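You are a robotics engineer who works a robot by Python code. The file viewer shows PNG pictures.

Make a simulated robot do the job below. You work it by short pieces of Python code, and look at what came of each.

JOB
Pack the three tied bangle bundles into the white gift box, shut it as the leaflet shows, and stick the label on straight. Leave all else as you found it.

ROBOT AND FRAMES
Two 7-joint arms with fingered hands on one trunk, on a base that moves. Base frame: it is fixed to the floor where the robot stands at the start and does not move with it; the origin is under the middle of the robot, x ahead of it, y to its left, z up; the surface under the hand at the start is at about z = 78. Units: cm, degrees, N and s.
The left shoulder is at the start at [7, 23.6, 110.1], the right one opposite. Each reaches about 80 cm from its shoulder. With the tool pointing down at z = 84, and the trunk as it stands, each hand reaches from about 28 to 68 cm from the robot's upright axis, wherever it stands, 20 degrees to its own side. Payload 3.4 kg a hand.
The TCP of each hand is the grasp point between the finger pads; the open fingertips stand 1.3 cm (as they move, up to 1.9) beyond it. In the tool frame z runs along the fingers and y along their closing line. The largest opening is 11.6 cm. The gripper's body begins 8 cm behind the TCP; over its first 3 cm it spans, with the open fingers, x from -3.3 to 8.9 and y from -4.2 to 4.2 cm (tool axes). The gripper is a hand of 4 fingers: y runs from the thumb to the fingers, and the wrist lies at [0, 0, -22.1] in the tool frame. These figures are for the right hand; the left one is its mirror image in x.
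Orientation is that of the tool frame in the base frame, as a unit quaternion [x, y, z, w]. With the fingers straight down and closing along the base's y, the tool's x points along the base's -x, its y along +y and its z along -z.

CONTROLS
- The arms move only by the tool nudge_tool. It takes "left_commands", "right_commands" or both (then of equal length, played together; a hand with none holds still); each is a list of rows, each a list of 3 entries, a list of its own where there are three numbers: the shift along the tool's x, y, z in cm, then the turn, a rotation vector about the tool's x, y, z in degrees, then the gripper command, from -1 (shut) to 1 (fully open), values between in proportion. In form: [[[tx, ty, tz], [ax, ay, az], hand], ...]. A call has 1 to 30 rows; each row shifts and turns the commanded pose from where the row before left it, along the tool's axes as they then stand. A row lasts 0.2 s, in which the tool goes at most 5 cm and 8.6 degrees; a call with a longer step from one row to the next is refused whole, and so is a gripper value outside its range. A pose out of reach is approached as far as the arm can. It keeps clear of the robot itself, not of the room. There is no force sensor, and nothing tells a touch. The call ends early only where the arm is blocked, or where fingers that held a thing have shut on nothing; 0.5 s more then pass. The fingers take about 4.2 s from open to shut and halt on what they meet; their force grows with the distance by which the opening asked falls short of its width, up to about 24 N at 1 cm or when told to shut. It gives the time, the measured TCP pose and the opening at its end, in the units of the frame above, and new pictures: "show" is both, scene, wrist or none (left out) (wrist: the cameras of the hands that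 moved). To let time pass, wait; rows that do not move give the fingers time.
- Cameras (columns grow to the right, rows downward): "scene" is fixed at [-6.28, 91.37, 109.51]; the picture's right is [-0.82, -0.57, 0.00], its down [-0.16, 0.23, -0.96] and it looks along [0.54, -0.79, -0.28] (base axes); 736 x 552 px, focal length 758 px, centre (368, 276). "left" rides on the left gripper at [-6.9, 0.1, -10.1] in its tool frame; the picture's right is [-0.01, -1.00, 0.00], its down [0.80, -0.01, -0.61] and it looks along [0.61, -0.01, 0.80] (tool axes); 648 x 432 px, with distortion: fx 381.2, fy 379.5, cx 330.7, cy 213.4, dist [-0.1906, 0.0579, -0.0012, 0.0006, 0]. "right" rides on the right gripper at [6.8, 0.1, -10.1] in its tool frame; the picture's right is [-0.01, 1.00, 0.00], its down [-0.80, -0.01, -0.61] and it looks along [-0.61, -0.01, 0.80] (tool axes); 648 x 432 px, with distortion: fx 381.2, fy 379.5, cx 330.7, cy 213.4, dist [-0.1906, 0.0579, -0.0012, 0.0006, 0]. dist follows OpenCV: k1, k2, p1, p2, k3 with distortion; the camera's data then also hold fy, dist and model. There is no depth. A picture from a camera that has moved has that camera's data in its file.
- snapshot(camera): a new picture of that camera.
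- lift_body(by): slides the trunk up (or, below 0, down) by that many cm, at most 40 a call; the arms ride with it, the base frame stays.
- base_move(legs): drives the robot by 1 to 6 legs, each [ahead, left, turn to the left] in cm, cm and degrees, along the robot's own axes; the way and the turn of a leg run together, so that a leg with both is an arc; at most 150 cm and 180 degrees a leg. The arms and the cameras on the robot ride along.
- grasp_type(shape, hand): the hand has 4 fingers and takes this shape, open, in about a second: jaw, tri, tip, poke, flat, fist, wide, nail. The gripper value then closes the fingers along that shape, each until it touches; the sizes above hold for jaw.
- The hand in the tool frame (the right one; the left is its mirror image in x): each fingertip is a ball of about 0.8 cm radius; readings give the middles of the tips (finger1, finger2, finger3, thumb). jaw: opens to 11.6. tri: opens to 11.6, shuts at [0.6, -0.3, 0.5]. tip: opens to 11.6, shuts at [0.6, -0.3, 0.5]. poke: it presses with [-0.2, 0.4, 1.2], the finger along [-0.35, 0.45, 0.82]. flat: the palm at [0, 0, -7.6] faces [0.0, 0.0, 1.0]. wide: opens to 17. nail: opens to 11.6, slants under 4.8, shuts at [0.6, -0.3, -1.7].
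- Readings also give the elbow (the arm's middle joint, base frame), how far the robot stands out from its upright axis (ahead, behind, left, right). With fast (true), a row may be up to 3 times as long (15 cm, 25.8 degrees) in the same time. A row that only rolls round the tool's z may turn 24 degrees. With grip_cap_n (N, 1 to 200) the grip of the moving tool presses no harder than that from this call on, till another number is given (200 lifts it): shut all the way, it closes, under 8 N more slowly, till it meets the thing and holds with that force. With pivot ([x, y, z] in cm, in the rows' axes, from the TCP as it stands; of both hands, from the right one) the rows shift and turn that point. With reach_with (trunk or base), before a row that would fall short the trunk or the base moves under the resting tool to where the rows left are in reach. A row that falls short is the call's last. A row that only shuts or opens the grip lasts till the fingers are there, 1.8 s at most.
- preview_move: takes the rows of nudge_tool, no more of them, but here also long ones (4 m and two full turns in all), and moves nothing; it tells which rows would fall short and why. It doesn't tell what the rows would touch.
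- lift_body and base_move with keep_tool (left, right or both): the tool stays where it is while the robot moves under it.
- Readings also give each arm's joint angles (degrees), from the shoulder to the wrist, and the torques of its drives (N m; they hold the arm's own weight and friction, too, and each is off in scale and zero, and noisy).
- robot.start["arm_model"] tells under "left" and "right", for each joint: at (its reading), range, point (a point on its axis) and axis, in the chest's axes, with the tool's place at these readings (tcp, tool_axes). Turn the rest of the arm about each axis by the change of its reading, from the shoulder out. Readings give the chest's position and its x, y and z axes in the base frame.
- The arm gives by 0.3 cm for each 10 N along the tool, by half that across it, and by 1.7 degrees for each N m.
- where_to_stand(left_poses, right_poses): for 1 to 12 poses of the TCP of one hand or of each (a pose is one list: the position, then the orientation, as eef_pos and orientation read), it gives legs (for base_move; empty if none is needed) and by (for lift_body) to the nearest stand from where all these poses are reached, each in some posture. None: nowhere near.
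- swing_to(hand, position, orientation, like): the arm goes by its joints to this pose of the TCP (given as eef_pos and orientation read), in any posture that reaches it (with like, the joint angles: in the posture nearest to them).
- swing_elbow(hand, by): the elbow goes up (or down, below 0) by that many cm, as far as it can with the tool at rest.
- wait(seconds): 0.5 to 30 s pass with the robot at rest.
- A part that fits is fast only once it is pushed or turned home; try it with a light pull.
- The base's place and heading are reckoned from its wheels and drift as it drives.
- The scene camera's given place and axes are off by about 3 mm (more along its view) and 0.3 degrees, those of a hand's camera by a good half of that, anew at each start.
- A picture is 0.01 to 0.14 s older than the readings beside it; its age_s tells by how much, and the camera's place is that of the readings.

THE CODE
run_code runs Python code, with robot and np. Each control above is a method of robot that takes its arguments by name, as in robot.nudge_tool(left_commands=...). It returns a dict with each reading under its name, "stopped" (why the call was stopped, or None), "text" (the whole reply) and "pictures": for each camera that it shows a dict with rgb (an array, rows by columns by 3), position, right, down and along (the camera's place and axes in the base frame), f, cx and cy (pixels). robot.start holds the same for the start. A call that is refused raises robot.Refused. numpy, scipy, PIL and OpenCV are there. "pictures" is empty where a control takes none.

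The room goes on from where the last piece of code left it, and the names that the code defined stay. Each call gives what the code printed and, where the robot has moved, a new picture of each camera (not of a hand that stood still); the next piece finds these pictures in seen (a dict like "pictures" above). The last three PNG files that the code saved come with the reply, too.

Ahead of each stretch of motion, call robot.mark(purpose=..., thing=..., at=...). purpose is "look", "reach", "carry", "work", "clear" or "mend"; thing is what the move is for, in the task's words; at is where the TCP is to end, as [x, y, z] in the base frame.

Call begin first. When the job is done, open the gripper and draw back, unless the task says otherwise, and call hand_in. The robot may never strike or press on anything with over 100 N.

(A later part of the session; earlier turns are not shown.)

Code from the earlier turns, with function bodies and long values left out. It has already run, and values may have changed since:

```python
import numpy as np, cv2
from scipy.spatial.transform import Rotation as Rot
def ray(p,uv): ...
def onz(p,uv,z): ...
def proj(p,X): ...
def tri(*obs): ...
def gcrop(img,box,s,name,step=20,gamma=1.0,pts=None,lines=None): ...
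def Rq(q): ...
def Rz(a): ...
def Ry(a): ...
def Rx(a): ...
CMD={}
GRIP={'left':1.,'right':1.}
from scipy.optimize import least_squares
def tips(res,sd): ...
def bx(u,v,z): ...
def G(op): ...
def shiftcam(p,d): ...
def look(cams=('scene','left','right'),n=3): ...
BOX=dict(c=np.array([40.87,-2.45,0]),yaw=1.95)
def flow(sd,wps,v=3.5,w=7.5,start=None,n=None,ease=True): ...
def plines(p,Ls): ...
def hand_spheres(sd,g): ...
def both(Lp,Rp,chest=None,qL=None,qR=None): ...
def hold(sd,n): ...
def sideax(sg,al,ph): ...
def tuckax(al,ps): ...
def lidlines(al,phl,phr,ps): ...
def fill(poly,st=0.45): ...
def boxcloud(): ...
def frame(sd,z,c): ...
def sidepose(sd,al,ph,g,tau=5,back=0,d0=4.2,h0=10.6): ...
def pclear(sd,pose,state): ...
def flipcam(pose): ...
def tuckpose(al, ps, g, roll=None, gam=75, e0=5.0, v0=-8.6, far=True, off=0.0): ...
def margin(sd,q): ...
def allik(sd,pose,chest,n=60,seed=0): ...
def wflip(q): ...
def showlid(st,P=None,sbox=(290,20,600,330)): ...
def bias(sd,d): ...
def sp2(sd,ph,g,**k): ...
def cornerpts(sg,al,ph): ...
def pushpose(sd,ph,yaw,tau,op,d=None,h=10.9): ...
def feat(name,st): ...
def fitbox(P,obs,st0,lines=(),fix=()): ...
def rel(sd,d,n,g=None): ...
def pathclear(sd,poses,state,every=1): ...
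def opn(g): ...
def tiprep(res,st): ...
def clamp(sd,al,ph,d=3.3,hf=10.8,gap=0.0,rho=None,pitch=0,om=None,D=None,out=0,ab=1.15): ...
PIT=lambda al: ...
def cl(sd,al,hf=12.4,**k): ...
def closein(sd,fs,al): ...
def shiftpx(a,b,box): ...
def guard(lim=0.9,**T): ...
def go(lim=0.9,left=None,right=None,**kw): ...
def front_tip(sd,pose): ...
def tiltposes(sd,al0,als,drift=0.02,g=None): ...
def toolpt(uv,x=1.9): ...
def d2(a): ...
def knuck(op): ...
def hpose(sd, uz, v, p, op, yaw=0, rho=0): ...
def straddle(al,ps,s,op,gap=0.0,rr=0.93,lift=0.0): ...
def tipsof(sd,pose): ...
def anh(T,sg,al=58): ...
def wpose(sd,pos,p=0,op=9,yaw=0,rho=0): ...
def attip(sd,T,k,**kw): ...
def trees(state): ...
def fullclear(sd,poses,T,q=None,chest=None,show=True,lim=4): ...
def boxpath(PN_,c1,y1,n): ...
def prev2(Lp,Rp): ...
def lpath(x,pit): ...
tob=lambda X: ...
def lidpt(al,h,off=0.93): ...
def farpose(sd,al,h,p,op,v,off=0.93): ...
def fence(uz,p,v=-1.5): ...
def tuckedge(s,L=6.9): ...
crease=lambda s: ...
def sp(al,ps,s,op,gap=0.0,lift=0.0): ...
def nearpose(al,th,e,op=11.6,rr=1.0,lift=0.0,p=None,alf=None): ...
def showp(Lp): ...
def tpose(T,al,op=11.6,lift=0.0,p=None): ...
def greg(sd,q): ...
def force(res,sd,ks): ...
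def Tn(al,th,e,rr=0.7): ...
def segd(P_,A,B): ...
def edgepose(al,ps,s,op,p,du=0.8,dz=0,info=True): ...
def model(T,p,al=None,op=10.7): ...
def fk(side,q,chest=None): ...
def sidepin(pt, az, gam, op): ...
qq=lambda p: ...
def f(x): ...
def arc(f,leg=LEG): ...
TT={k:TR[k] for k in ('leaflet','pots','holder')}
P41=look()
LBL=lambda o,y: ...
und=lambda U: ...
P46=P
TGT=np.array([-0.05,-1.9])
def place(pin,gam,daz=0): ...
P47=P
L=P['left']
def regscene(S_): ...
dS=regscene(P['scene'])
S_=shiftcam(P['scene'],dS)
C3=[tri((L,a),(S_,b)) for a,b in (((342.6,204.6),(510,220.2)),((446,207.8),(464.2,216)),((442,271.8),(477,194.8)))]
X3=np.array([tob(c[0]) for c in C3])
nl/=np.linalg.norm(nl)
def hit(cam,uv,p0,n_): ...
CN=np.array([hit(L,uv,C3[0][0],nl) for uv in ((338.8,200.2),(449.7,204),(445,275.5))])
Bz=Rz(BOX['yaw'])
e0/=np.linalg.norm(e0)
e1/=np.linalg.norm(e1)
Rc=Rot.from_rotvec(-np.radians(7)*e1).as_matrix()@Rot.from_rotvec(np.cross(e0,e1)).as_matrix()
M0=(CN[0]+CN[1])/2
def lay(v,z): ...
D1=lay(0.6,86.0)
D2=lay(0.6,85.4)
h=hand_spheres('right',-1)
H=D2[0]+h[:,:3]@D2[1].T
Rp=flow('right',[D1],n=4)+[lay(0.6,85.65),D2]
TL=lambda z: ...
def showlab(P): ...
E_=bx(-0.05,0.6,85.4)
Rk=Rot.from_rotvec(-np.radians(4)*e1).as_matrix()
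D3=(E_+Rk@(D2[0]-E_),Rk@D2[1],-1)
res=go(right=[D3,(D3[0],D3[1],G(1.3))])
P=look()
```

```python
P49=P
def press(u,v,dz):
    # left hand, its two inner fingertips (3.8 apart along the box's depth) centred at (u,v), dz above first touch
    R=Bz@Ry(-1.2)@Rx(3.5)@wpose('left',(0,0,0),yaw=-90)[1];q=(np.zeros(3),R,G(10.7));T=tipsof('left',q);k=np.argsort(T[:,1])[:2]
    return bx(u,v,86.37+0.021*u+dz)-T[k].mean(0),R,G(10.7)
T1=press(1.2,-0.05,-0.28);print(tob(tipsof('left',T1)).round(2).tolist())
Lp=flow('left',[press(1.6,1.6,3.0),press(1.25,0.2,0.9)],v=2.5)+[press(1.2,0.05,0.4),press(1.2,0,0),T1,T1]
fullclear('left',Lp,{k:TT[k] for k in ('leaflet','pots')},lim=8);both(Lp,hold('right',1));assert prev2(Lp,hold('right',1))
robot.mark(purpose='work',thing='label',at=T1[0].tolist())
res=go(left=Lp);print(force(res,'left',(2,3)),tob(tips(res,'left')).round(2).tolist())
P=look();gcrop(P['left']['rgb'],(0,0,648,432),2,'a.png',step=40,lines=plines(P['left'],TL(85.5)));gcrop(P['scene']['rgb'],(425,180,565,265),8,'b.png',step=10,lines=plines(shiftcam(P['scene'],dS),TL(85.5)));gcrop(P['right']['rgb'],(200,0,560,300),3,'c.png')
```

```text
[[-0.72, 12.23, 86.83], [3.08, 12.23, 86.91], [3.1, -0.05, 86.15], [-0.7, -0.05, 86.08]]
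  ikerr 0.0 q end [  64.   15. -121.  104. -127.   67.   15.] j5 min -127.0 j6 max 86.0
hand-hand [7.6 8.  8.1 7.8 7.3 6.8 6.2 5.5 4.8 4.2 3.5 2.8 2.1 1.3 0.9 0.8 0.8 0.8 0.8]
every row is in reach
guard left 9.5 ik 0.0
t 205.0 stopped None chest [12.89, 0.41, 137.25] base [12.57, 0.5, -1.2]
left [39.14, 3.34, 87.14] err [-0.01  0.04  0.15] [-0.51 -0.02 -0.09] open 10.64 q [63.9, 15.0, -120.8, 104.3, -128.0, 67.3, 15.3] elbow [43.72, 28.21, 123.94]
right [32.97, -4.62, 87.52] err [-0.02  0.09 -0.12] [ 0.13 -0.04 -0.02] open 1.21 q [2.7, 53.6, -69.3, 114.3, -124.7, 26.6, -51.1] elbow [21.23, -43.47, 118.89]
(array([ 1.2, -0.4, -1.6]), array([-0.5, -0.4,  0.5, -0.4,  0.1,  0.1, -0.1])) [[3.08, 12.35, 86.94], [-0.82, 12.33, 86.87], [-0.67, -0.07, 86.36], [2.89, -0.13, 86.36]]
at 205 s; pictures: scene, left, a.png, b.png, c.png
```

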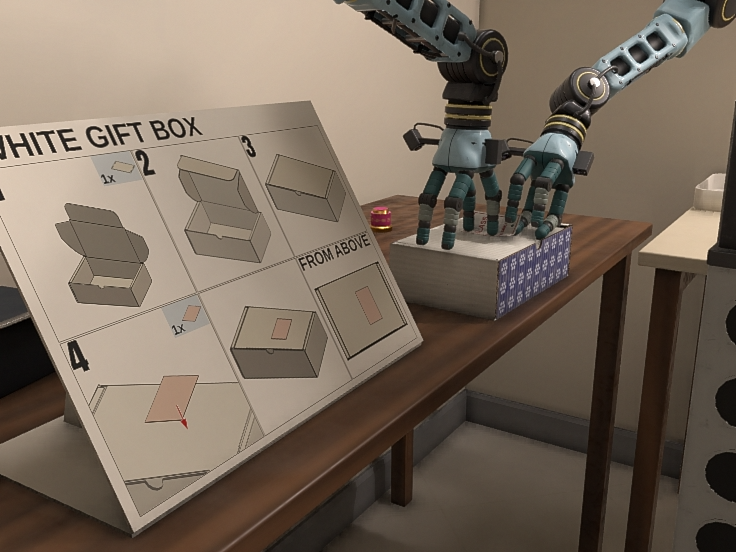

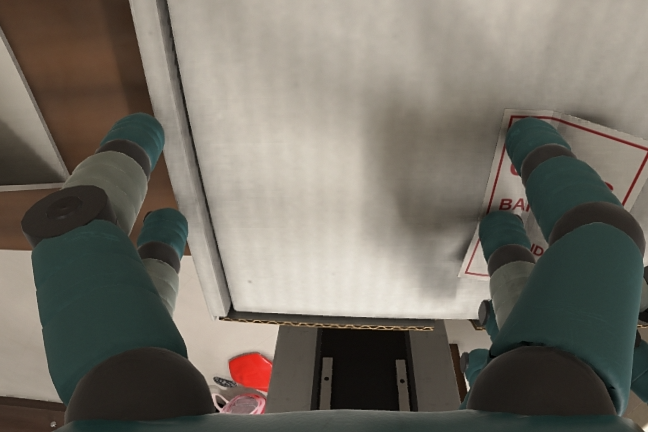

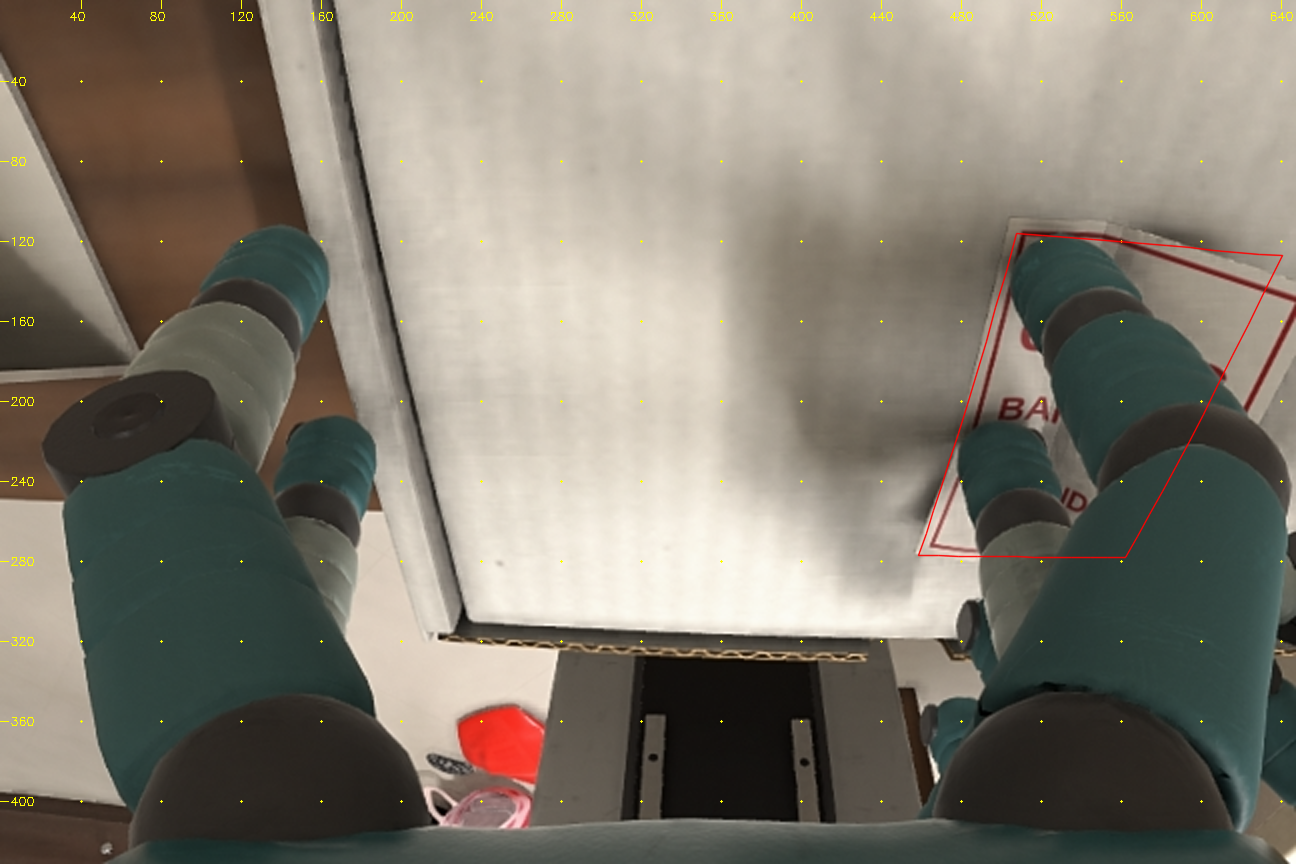

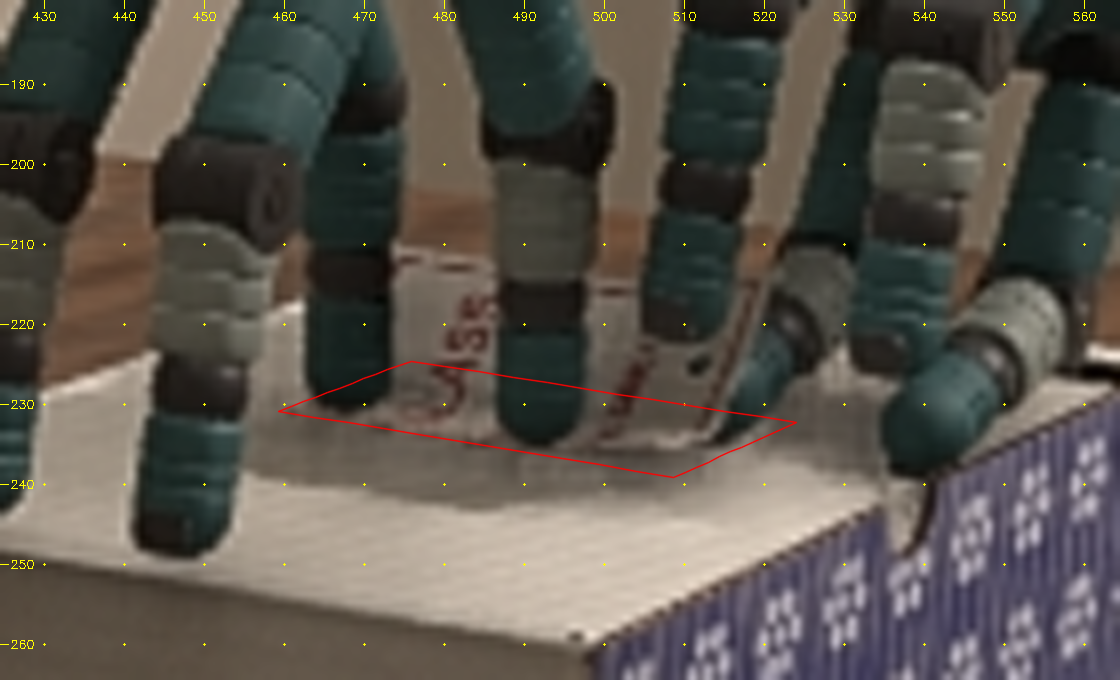

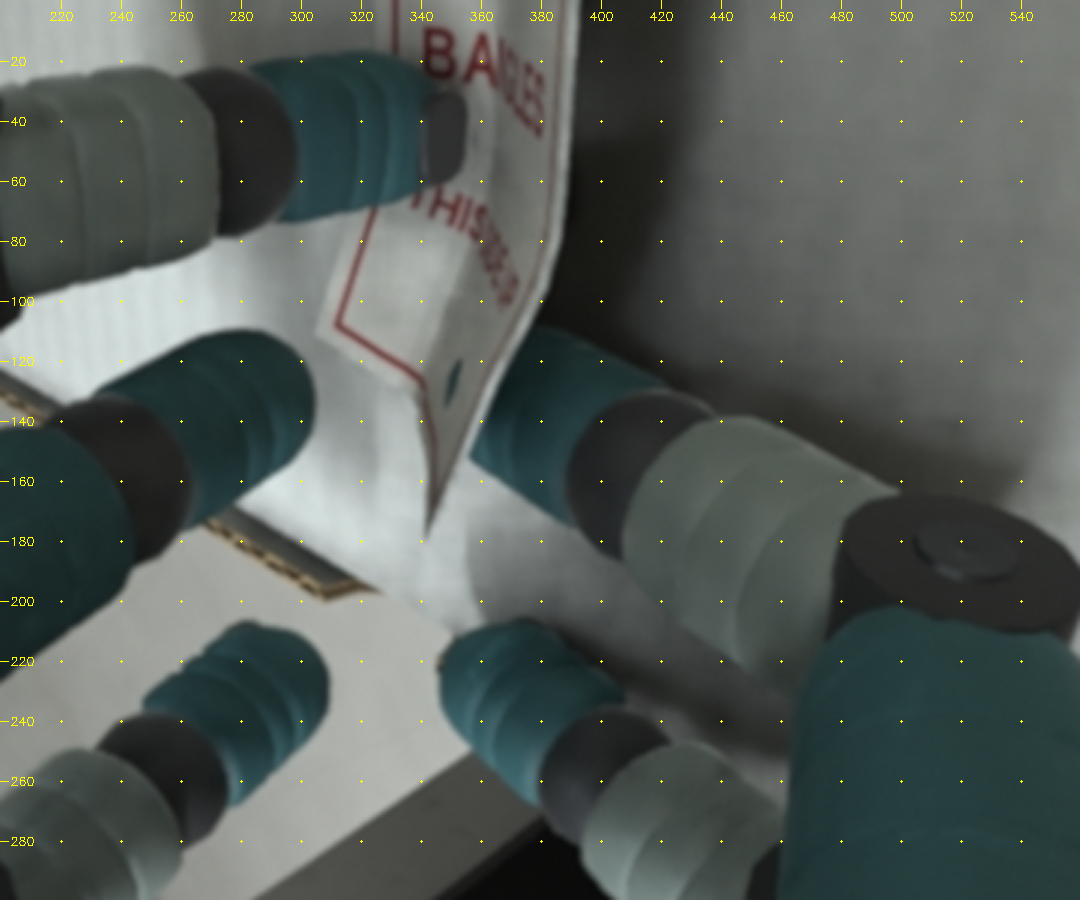

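```python
import inspect
print(CMD, GRIP)
P=look()
print(P.keys())
from PIL import Image
Image.fromarray(P['left']['rgb']).save('l.png'); Image.fromarray(P['right']['rgb']).save('r.png'); Image.fromarray(P['scene']['rgb']).save('s.png')
```

```text
{'left': (array([39.15,  3.3 , 86.99]), array([[-1.  ,  0.02,  0.02],
       [ 0.02,  1.  ,  0.06],
       [-0.02,  0.06, -1.  ]])), 'right': (array([32.99, -4.71, 87.64]), array([[ 1.  ,  0.05,  0.02],
       [ 0.02, -0.72,  0.69],
       [ 0.05, -0.69, -0.72]]))} {'left': 0.8448275862068966, 'right': -0.7758620689655172}
dict_keys(['scene', 'left', 'right'])
at 205 s; pictures: l.png, r.png, s.png
```

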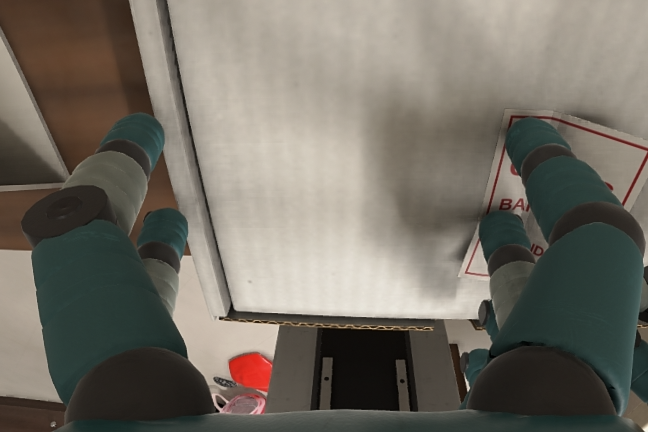

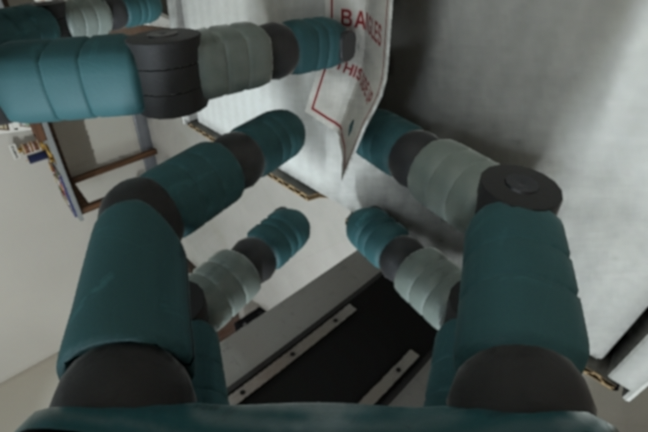

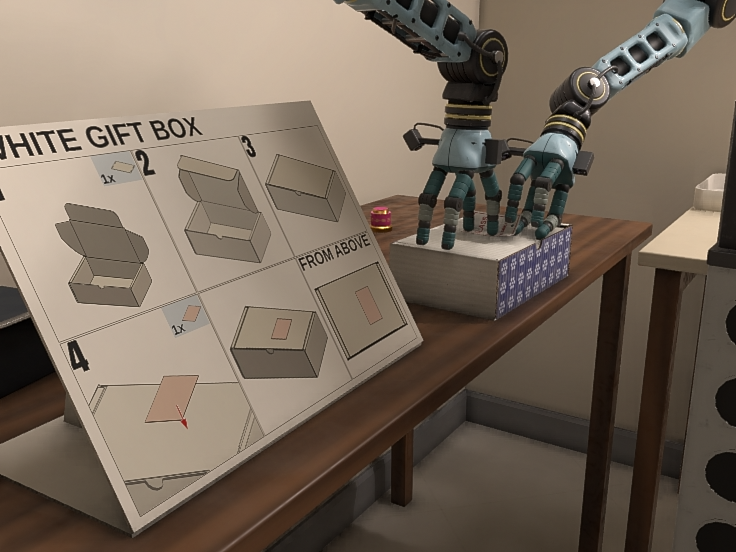

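```python
T2=press(1.2,-0.05,-0.45)
dv=Bz@np.array([0,-1.,0])
p0=CMD['right'][0];R0=CMD['right'][1]
Rp=hold('right',2)+flow('right',[(p0+dv*1.5+[0,0,0.12],R0,None),(p0+dv*6.5+[0,0,0.5],R0,None)],v=0.9)
Lp=flow('left',[T2],n=2);Lp+= [T2]*(len(Rp)-2)
print(len(Rp));print(prev2(Lp,Rp))
robot.mark(purpose='clear',thing='label',at=[float(x) for x in Rp[-1][0]])
res=go(left=Lp,right=Rp)
print(res['stopped']);print(tob(tips(res,'left')).round(2) if True else '');print(tob(tips(res,'right')).round(2))
P=look()
Image.fromarray(P['left']['rgb'].astype('uint8')).resize((1296,864)).save('l.png'); Image.fromarray(P['right']['rgb'].astype('uint8')).resize((1296,864)).save('r.png')
gcrop(P['scene']['rgb'],(445,190,555,255),10,'b.png',step=10,lines=plines(shiftcam(P['scene'],dS),TL(85.5)))
```

```text
11
every row is in reach
True
guard left 11.2 ik 0.0
guard right 24.3 ik 0.0
t 207.8 stopped None chest [12.91, 0.33, 137.18] base [12.57, 0.5, -1.2]
left [39.14, 3.13, 87.06] err [-0.01 -0.17  0.24] [-0.96 -0.01 -0.21] open 10.72 q [63.9, 15.2, -120.8, 104.3, -128.3, 66.8, 15.3] elbow [43.94, 28.35, 124.26]
right [32.77, -11.02, 88.09] err [-0.08  0.19 -0.05] [ 0.29 -0.3   0.01] open 1.24 q [5.5, 65.6, -72.2, 115.7, -102.4, 20.2, -70.3] elbow [21.17, -47.24, 123.52]
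None
[[ 3.1  12.13 86.81]
 [-0.8  12.12 86.74]
 [-0.68 -0.16 86.23]
 [ 3.12 -0.32 86.22]]
[[-2.86 -9.   86.82]
 [-6.69 -9.14 86.63]
 [-6.86 -7.17 88.64]
 [-3.09 -7.04 88.84]]
at 208 s; pictures: scene, right, l.png, r.png, b.png
```

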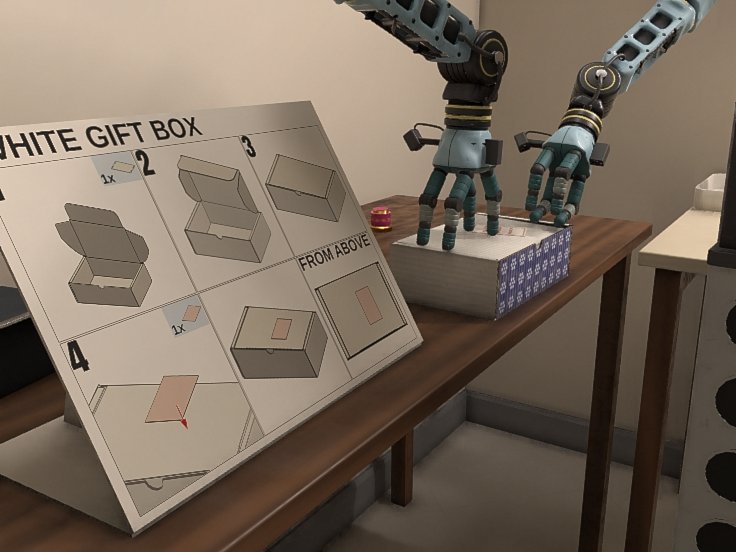

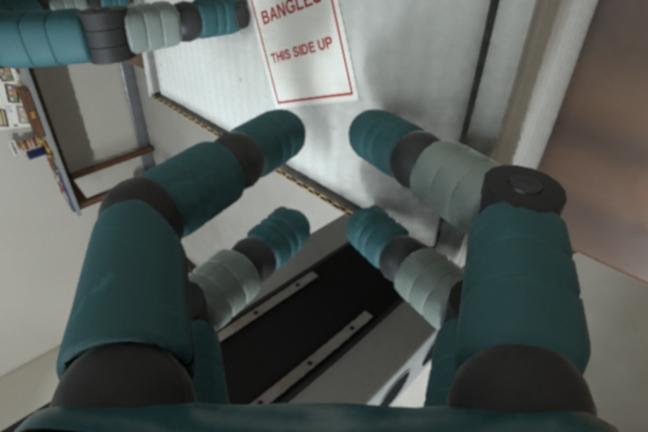

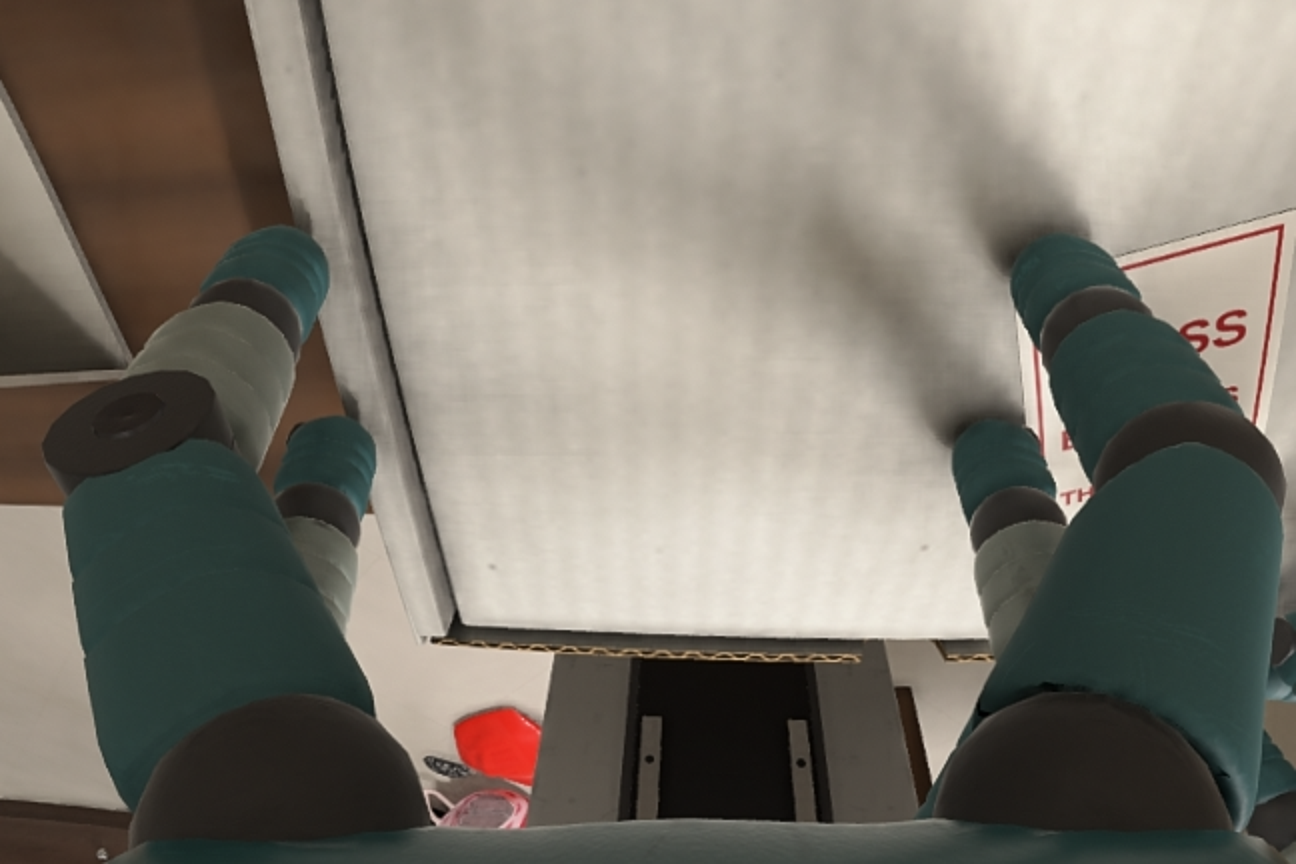

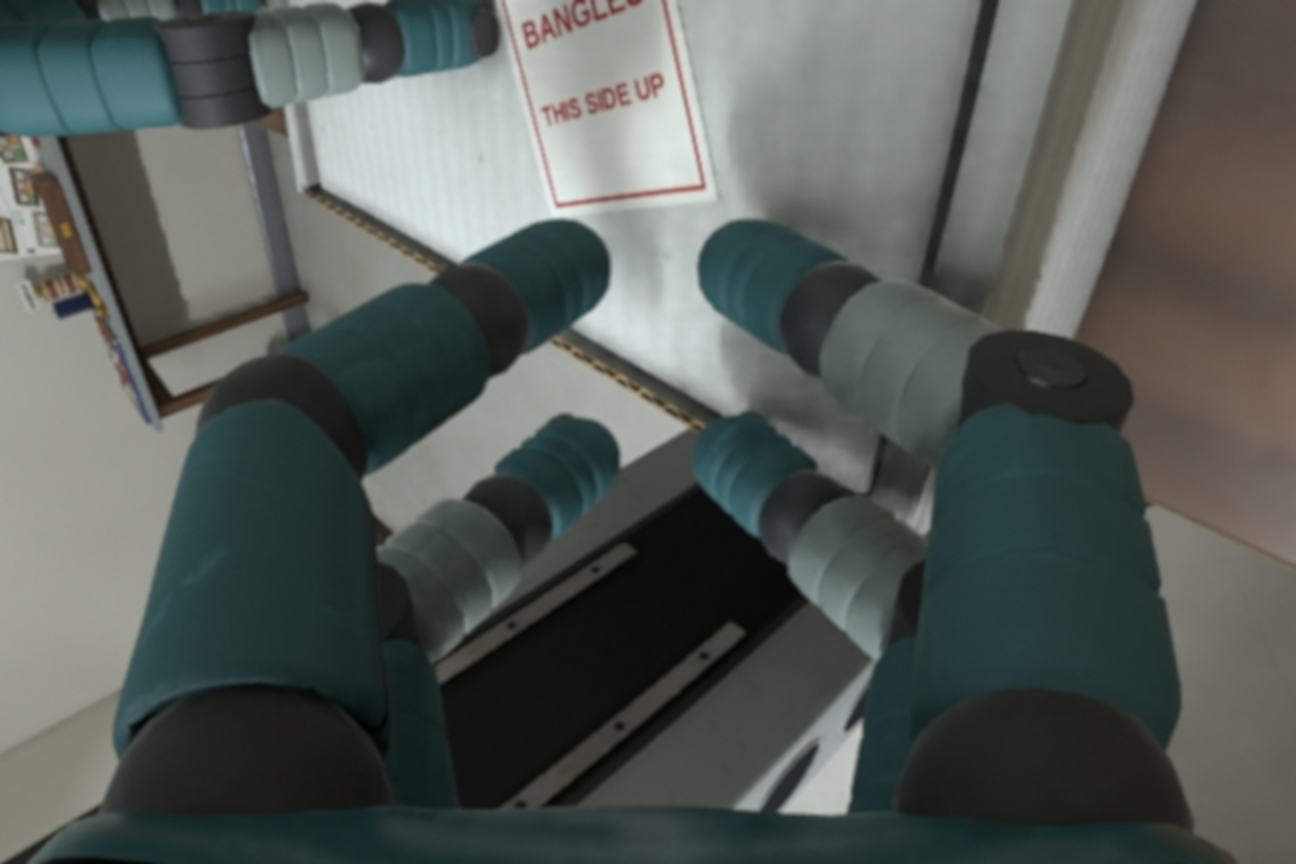

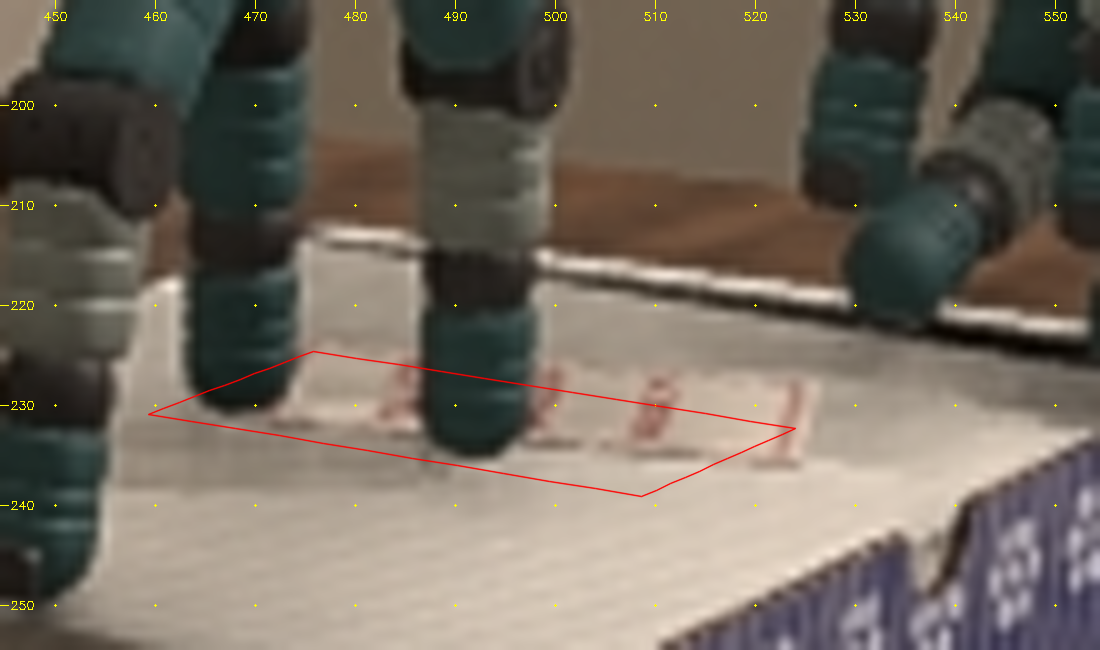

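```python
gcrop(P['left']['rgb'],(470,80,648,280),6,'a.png',step=10,lines=plines(P['left'],TL(85.5)))
gcrop(P['right']['rgb'],(220,0,380,130),7,'c.png',step=10,lines=plines(P['right'],TL(85.5)))
gcrop(P['scene']['rgb'],(455,210,540,250),14,'b.png',step=10)
print(force(res,'left',[2,3]))
```

```text
(array([ 1. ,  1.1, -3.8]), array([-0.4,  0.6,  0.1,  0.1, -0.1, -0. , -0.1]))
at 208 s; pictures: a.png, c.png, b.png
```

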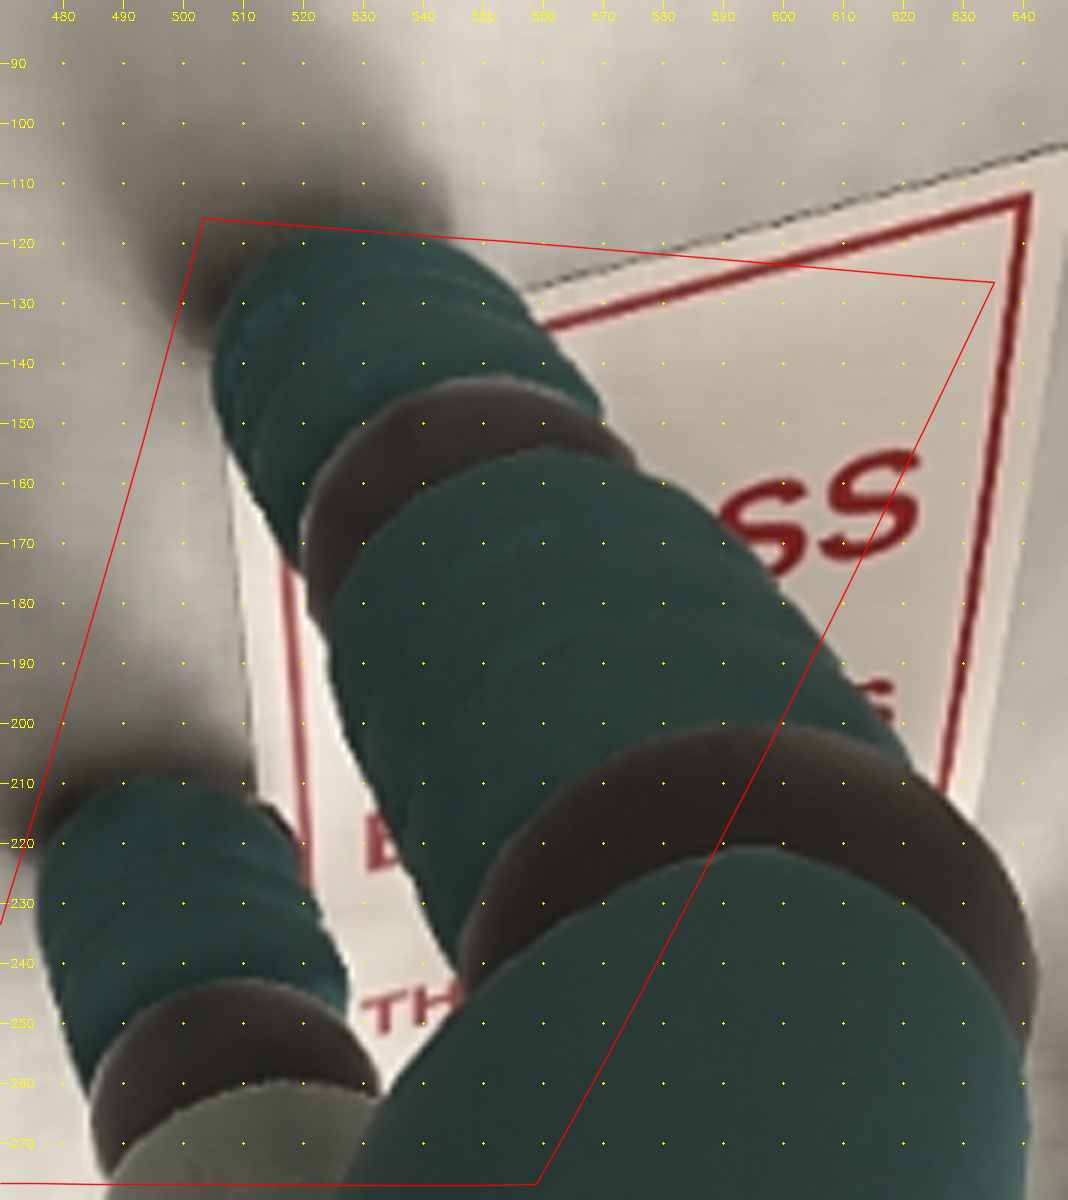

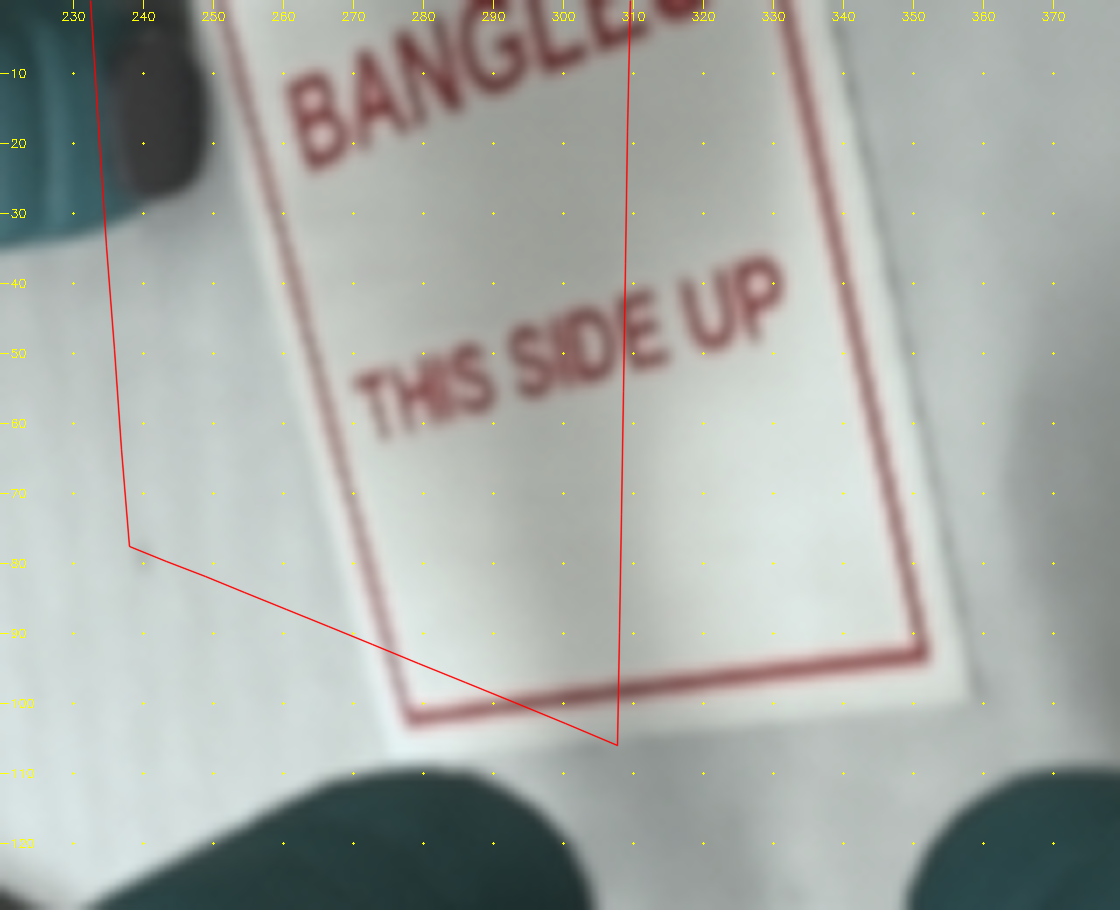

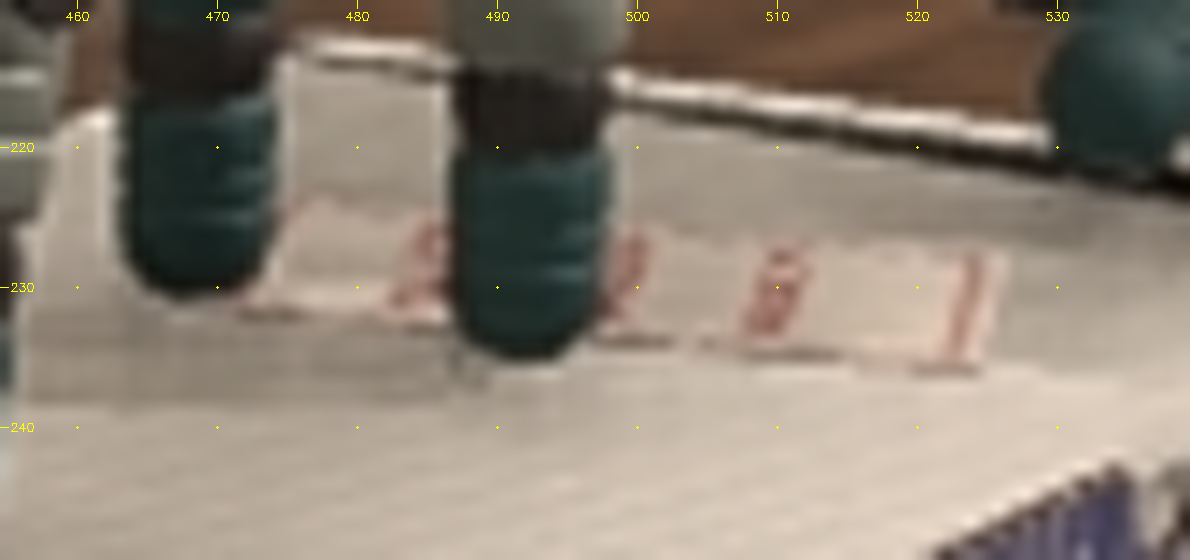

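```python
Sc=shiftcam(P['scene'],dS)
zl=lambda u:85.5+0.021*u
def onlid(cam,uv,dz=0):
    z=85.5
    for i in range(3):
        X=onz(cam,uv,z+dz);z=zl(tob(X)[0])
    return tob(X).round(2)
print('left cam: far edge',onlid(P['left'],(558,127.7)),onlid(P['left'],(647,103.5)),'left edge',onlid(P['left'],(507.3,156)),onlid(P['left'],(512.5,212)),'right edge',onlid(P['left'],(646,125)),onlid(P['left'],(632,215)),'red corner',onlid(P['left'],(640.3,112.5)))
print('right cam: NL',onlid(P['right'],(275.3,109)),'NR',onlid(P['right'],(358.5,99.7)),'left edge',onlid(P['right'],(254.5,30)),'right edge',onlid(P['right'],(337.5,0)))
print('scene: NL',onlid(Sc,(524.3,235.5)),'NR',onlid(Sc,(526.5,227.3)),'FL',onlid(Sc,(471,231.3)),'FR',onlid(Sc,(474.5,223.7)))
for nm,a,b in (('NL',(275.3,109),(524.3,235.5)),('NR',(358.5,99.7),(526.5,227.3))):
    X,e=tri((P['right'],a),(Sc,b));print(nm,tob(X).round(2),e)
X,e=tri((P['left'],(650,102.7)),(Sc,(474.5,223.7)));print('FR',tob(X).round(2),e)
import os;print(sorted(os.listdir('.'))[:100])
```

```text
left cam: far edge [ 3.46 -1.46 85.57] [ 4.59 -4.42 85.6 ] left edge [ 2.26  0.06 85.55] [-0.17 -0.87 85.5 ] right edge [ 3.82 -4.79 85.58] [-0.12 -6.3  85.5 ] red corner [ 4.25 -4.33 85.59]
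right cam: NL [-4.61 -2.27 85.4 ] NR [-2.79 -7.   85.44] left edge [-1.33 -0.98 85.47] right edge [ 0.4  -5.75 85.51]
scene: NL [-4.63 -2.68 85.4 ] NR [-2.81 -7.53 85.44] FL [ 2.33 -0.24 85.55] FR [ 4.18 -4.83 85.59]
NL [-4.66 -2.38 85.46] [0.09, 0.09]
NR [-2.86 -7.1  85.52] [0.12, 0.12]
FR [ 4.4  -4.9  85.42] [0.21, 0.21]
['.link', '.mark', '.new', '.shown', 'a.png', 'b.png', 'c.png', 'l.png', 'now.json', 'pics', 'printed.txt', 'r.png', 's.png']
at 208 s; pictures: none, as the robot has not moved
```

```python
print(np.round(res['right_fingertips'],2),np.round(res['left_fingertips'],2))
def fence(u,v,dz,gam=46,op=1.2,yaw=0):
    # right hand, two lower fingertips centred at (u,v)
    R=Bz@Ry(-1.2)@sidepin((0,0,0),90+yaw,gam,op)[1];q=(np.zeros(3),R,G(op));T=tipsof('right',q);k=np.argsort(T[:,2])[:2]
    return bx(u,v,86.37+0.021*u+dz)-T[k].mean(0),R,G(op)
F0=fence(-0.45,-7.8,0.45);F1=fence(-0.45,-7.7,-0.3)
print(tob(tipsof('right',F1)).round(2), np.degrees(Rot.from_matrix(F1[1].T@CMD['right'][1]).magnitude()))
H1=press(0.3,2.2,-0.5)
Lp=flow('left',[press(1.2,0.1,0.4),press(0.3,2.1,0.4),H1],v=0.8)
Rp=flow('right',[fence(-1.5,-8.4,0.6),F0,F1],v=1.0)
print(len(Lp),len(Rp));n=max(len(Lp),len(Rp));Lp+=[Lp[-1]]*(n-len(Lp));Rp+=[Rp[-1]]*(n-len(Rp))
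print(prev2(Lp,Rp));print(both(Lp,Rp));print(both([H1],[fence(-0.9,-4.0,-0.3)]))
print('right force free',force(res,'right',[0,1]))
gcrop(P['right']['rgb'],(190,0,270,50),14,'a.png',step=10,gamma=0.7,pts=proj(P['right'],tips(res,'left')[2:3]))
gcrop(P['right']['rgb'],(335,100,425,250),7,'c.png',step=10,gamma=0.7,pts=proj(P['right'],tips(res,'right')))
gcrop(P['scene']['rgb'],(515,185,585,235),16,'b.png',step=10,gamma=0.7)
```

```text
[[ 1.93  1.46  0.51]
 [-1.91  1.43  0.5 ]
 [-1.89 -1.39  0.43]
 [ 1.89 -1.37  0.43]] [[-1.89  6.23  0.57]
 [ 2.01  6.2   0.55]
 [ 1.86 -6.09  0.52]
 [-1.94 -6.24  0.61]]
[[ 1.45 -7.7  86.1 ]
 [-2.35 -7.7  86.02]
 [-2.39 -5.69 87.97]
 [ 1.41 -5.69 88.04]] 2.853280431572491
7 7
every row is in reach
True
hand-hand [5.9 5.8 6.  6.8 6.7 6.5 6.5]
None
hand-hand [3.]
None
right force free (array([ 1.6,  3.3, -7.7]), array([-0.4,  0.7, -0.5,  0.1, -0.1, -0.2,  0.1]))
at 208 s; pictures: scene, a.png, c.png, b.png
```

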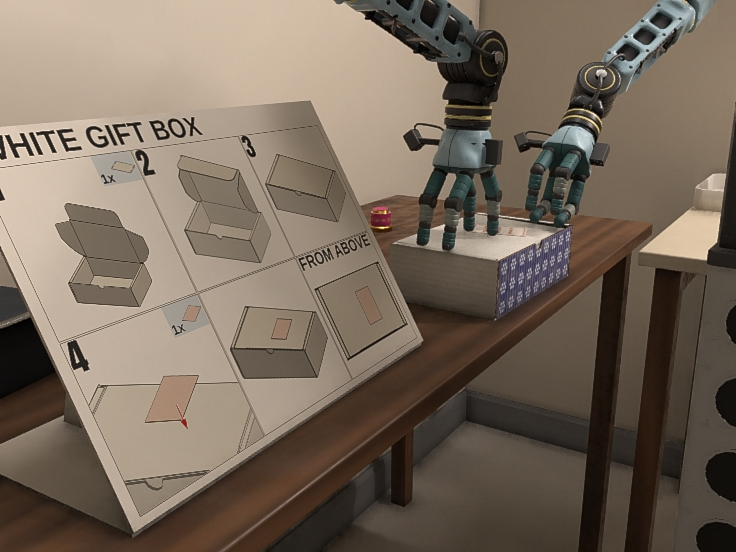

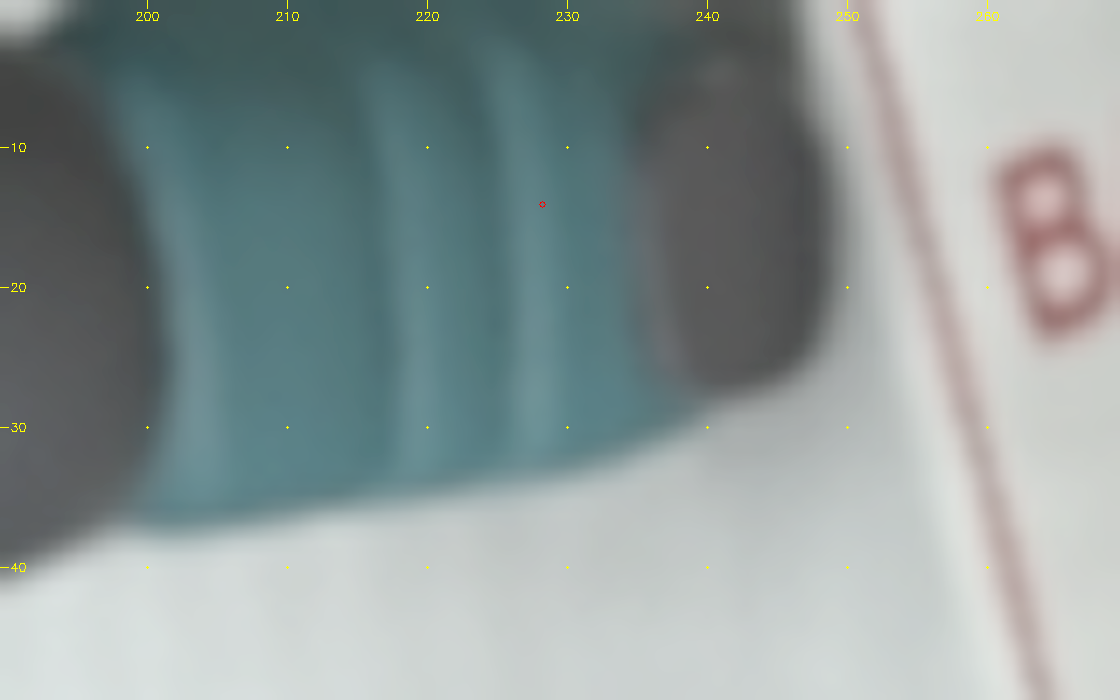

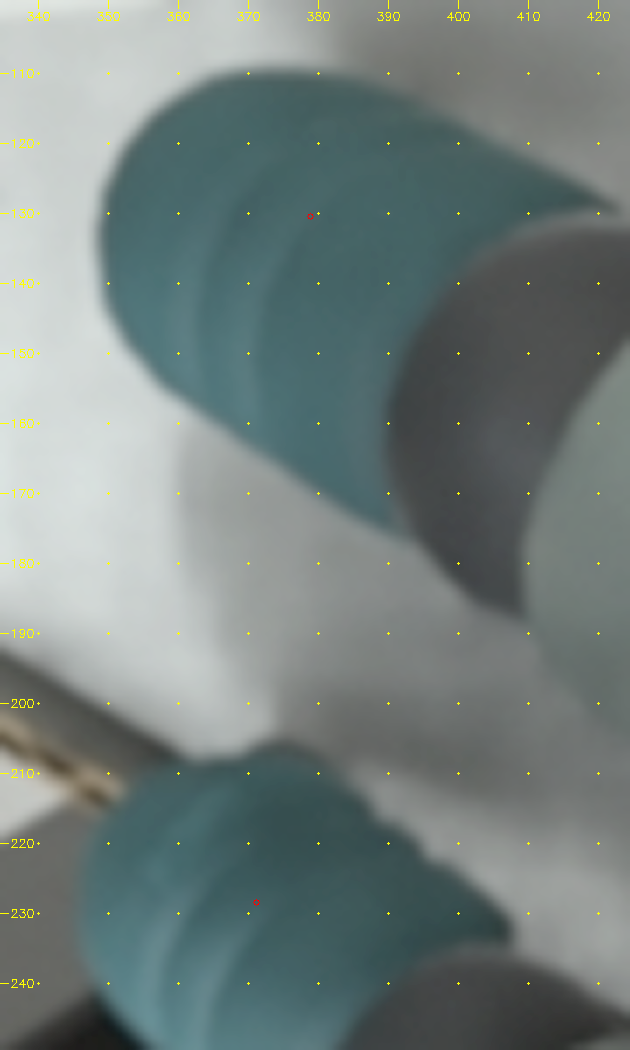

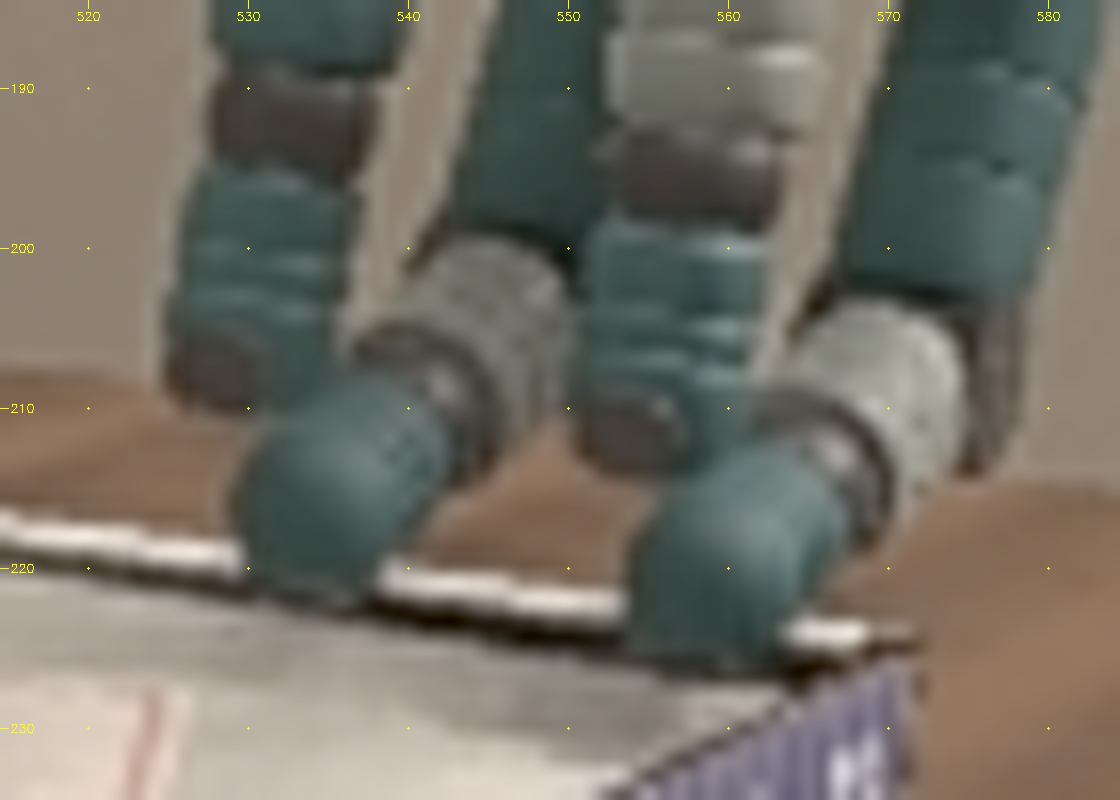

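```python
def intool(sd,cam,uv,x):
    o,d=ray(cam,uv);R=Rq(res[sd+'_orientation']);t=np.array(res[sd+'_eef_pos']);o=R.T@(o-t);d=R.T@d
    return (o+d*(x-o[0])/d[0]).round(2)
for nm,uvs,x in (('f1',[(378,134),(417,160),(482,185)],1.9),('thumb',[(275,136),(236,158),(172,190)],1.9),('f2',[(369,230),(394,254)],-1.9),('f3',[(287,231),(261,255)],-1.9)):
    print(nm,[intool('right',P['right'],q,x) for q in uvs])
for nm,uvs,x in (('L thumb',[(530,141),(551,170)],-1.9),('L f3',[(497,229),(510,262)],1.9),('L f1',[(139,138),(122,165)],-1.9),('L f2',[(166,229),(158,260)],1.9)):
    print(nm,[intool('left',P['left'],q,x) for q in uvs])
print(tob(P['right']['position']),tob(P['left']['position']),tob(Sc['position']))
gcrop(P['right']['rgb'],(225,190,435,290),6,'a.png',step=10,gamma=0.6,pts=proj(P['right'],tips(res,'right')))
gcrop(P['left']['rgb'],(125,195,205,275),10,'c.png',step=10,gamma=0.5,pts=proj(P['left'],tips(res,'left')))
gcrop(P['scene']['rgb'],(405,205,505,255),12,'b.png',step=10,gamma=0.5,pts=proj(Sc,tips(res,'left')))
print(len(os.listdir('pics')),sorted(os.listdir('pics'))[-10:])
```

```text
f1 [array([1.9 , 1.42, 0.32]), array([ 1.9 ,  2.3 , -1.24]), array([ 1.9 ,  3.69, -2.45])]
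thumb [array([ 1.9 , -1.63,  0.25]), array([ 1.9 , -2.54, -1.04]), array([ 1.9 , -3.84, -2.55])]
f2 [array([-1.9 ,  1.34,  0.4 ]), array([-1.9 ,  2.08, -0.85])]
f3 [array([-1.9 , -1.58,  0.38]), array([-1.9 , -2.35, -0.86])]
L thumb [array([-1.9 , -6.29,  0.84]), array([-1.9 , -6.12, -1.  ])]
L f3 [array([ 1.9 , -6.2 ,  0.86]), array([ 1.9 , -6.05, -0.94])]
L f1 [array([-1.9 ,  6.42,  0.78]), array([-1.9 ,  6.23, -0.92])]
L f2 [array([1.9 , 6.42, 0.75]), array([ 1.9 ,  6.16, -0.91])]
[  1.83 -15.13  95.58] [ 8.11  5.86 97.11] [-45.94  93.07 109.35]
1552 ['741_right.json', '741_right.png', '741_scene.json', '741_scene.png', '743_left.json', '743_left.png', '743_right.json', '743_right.png', '743_scene.json', '743_scene.png']
at 208 s; pictures: a.png, c.png, b.png
```

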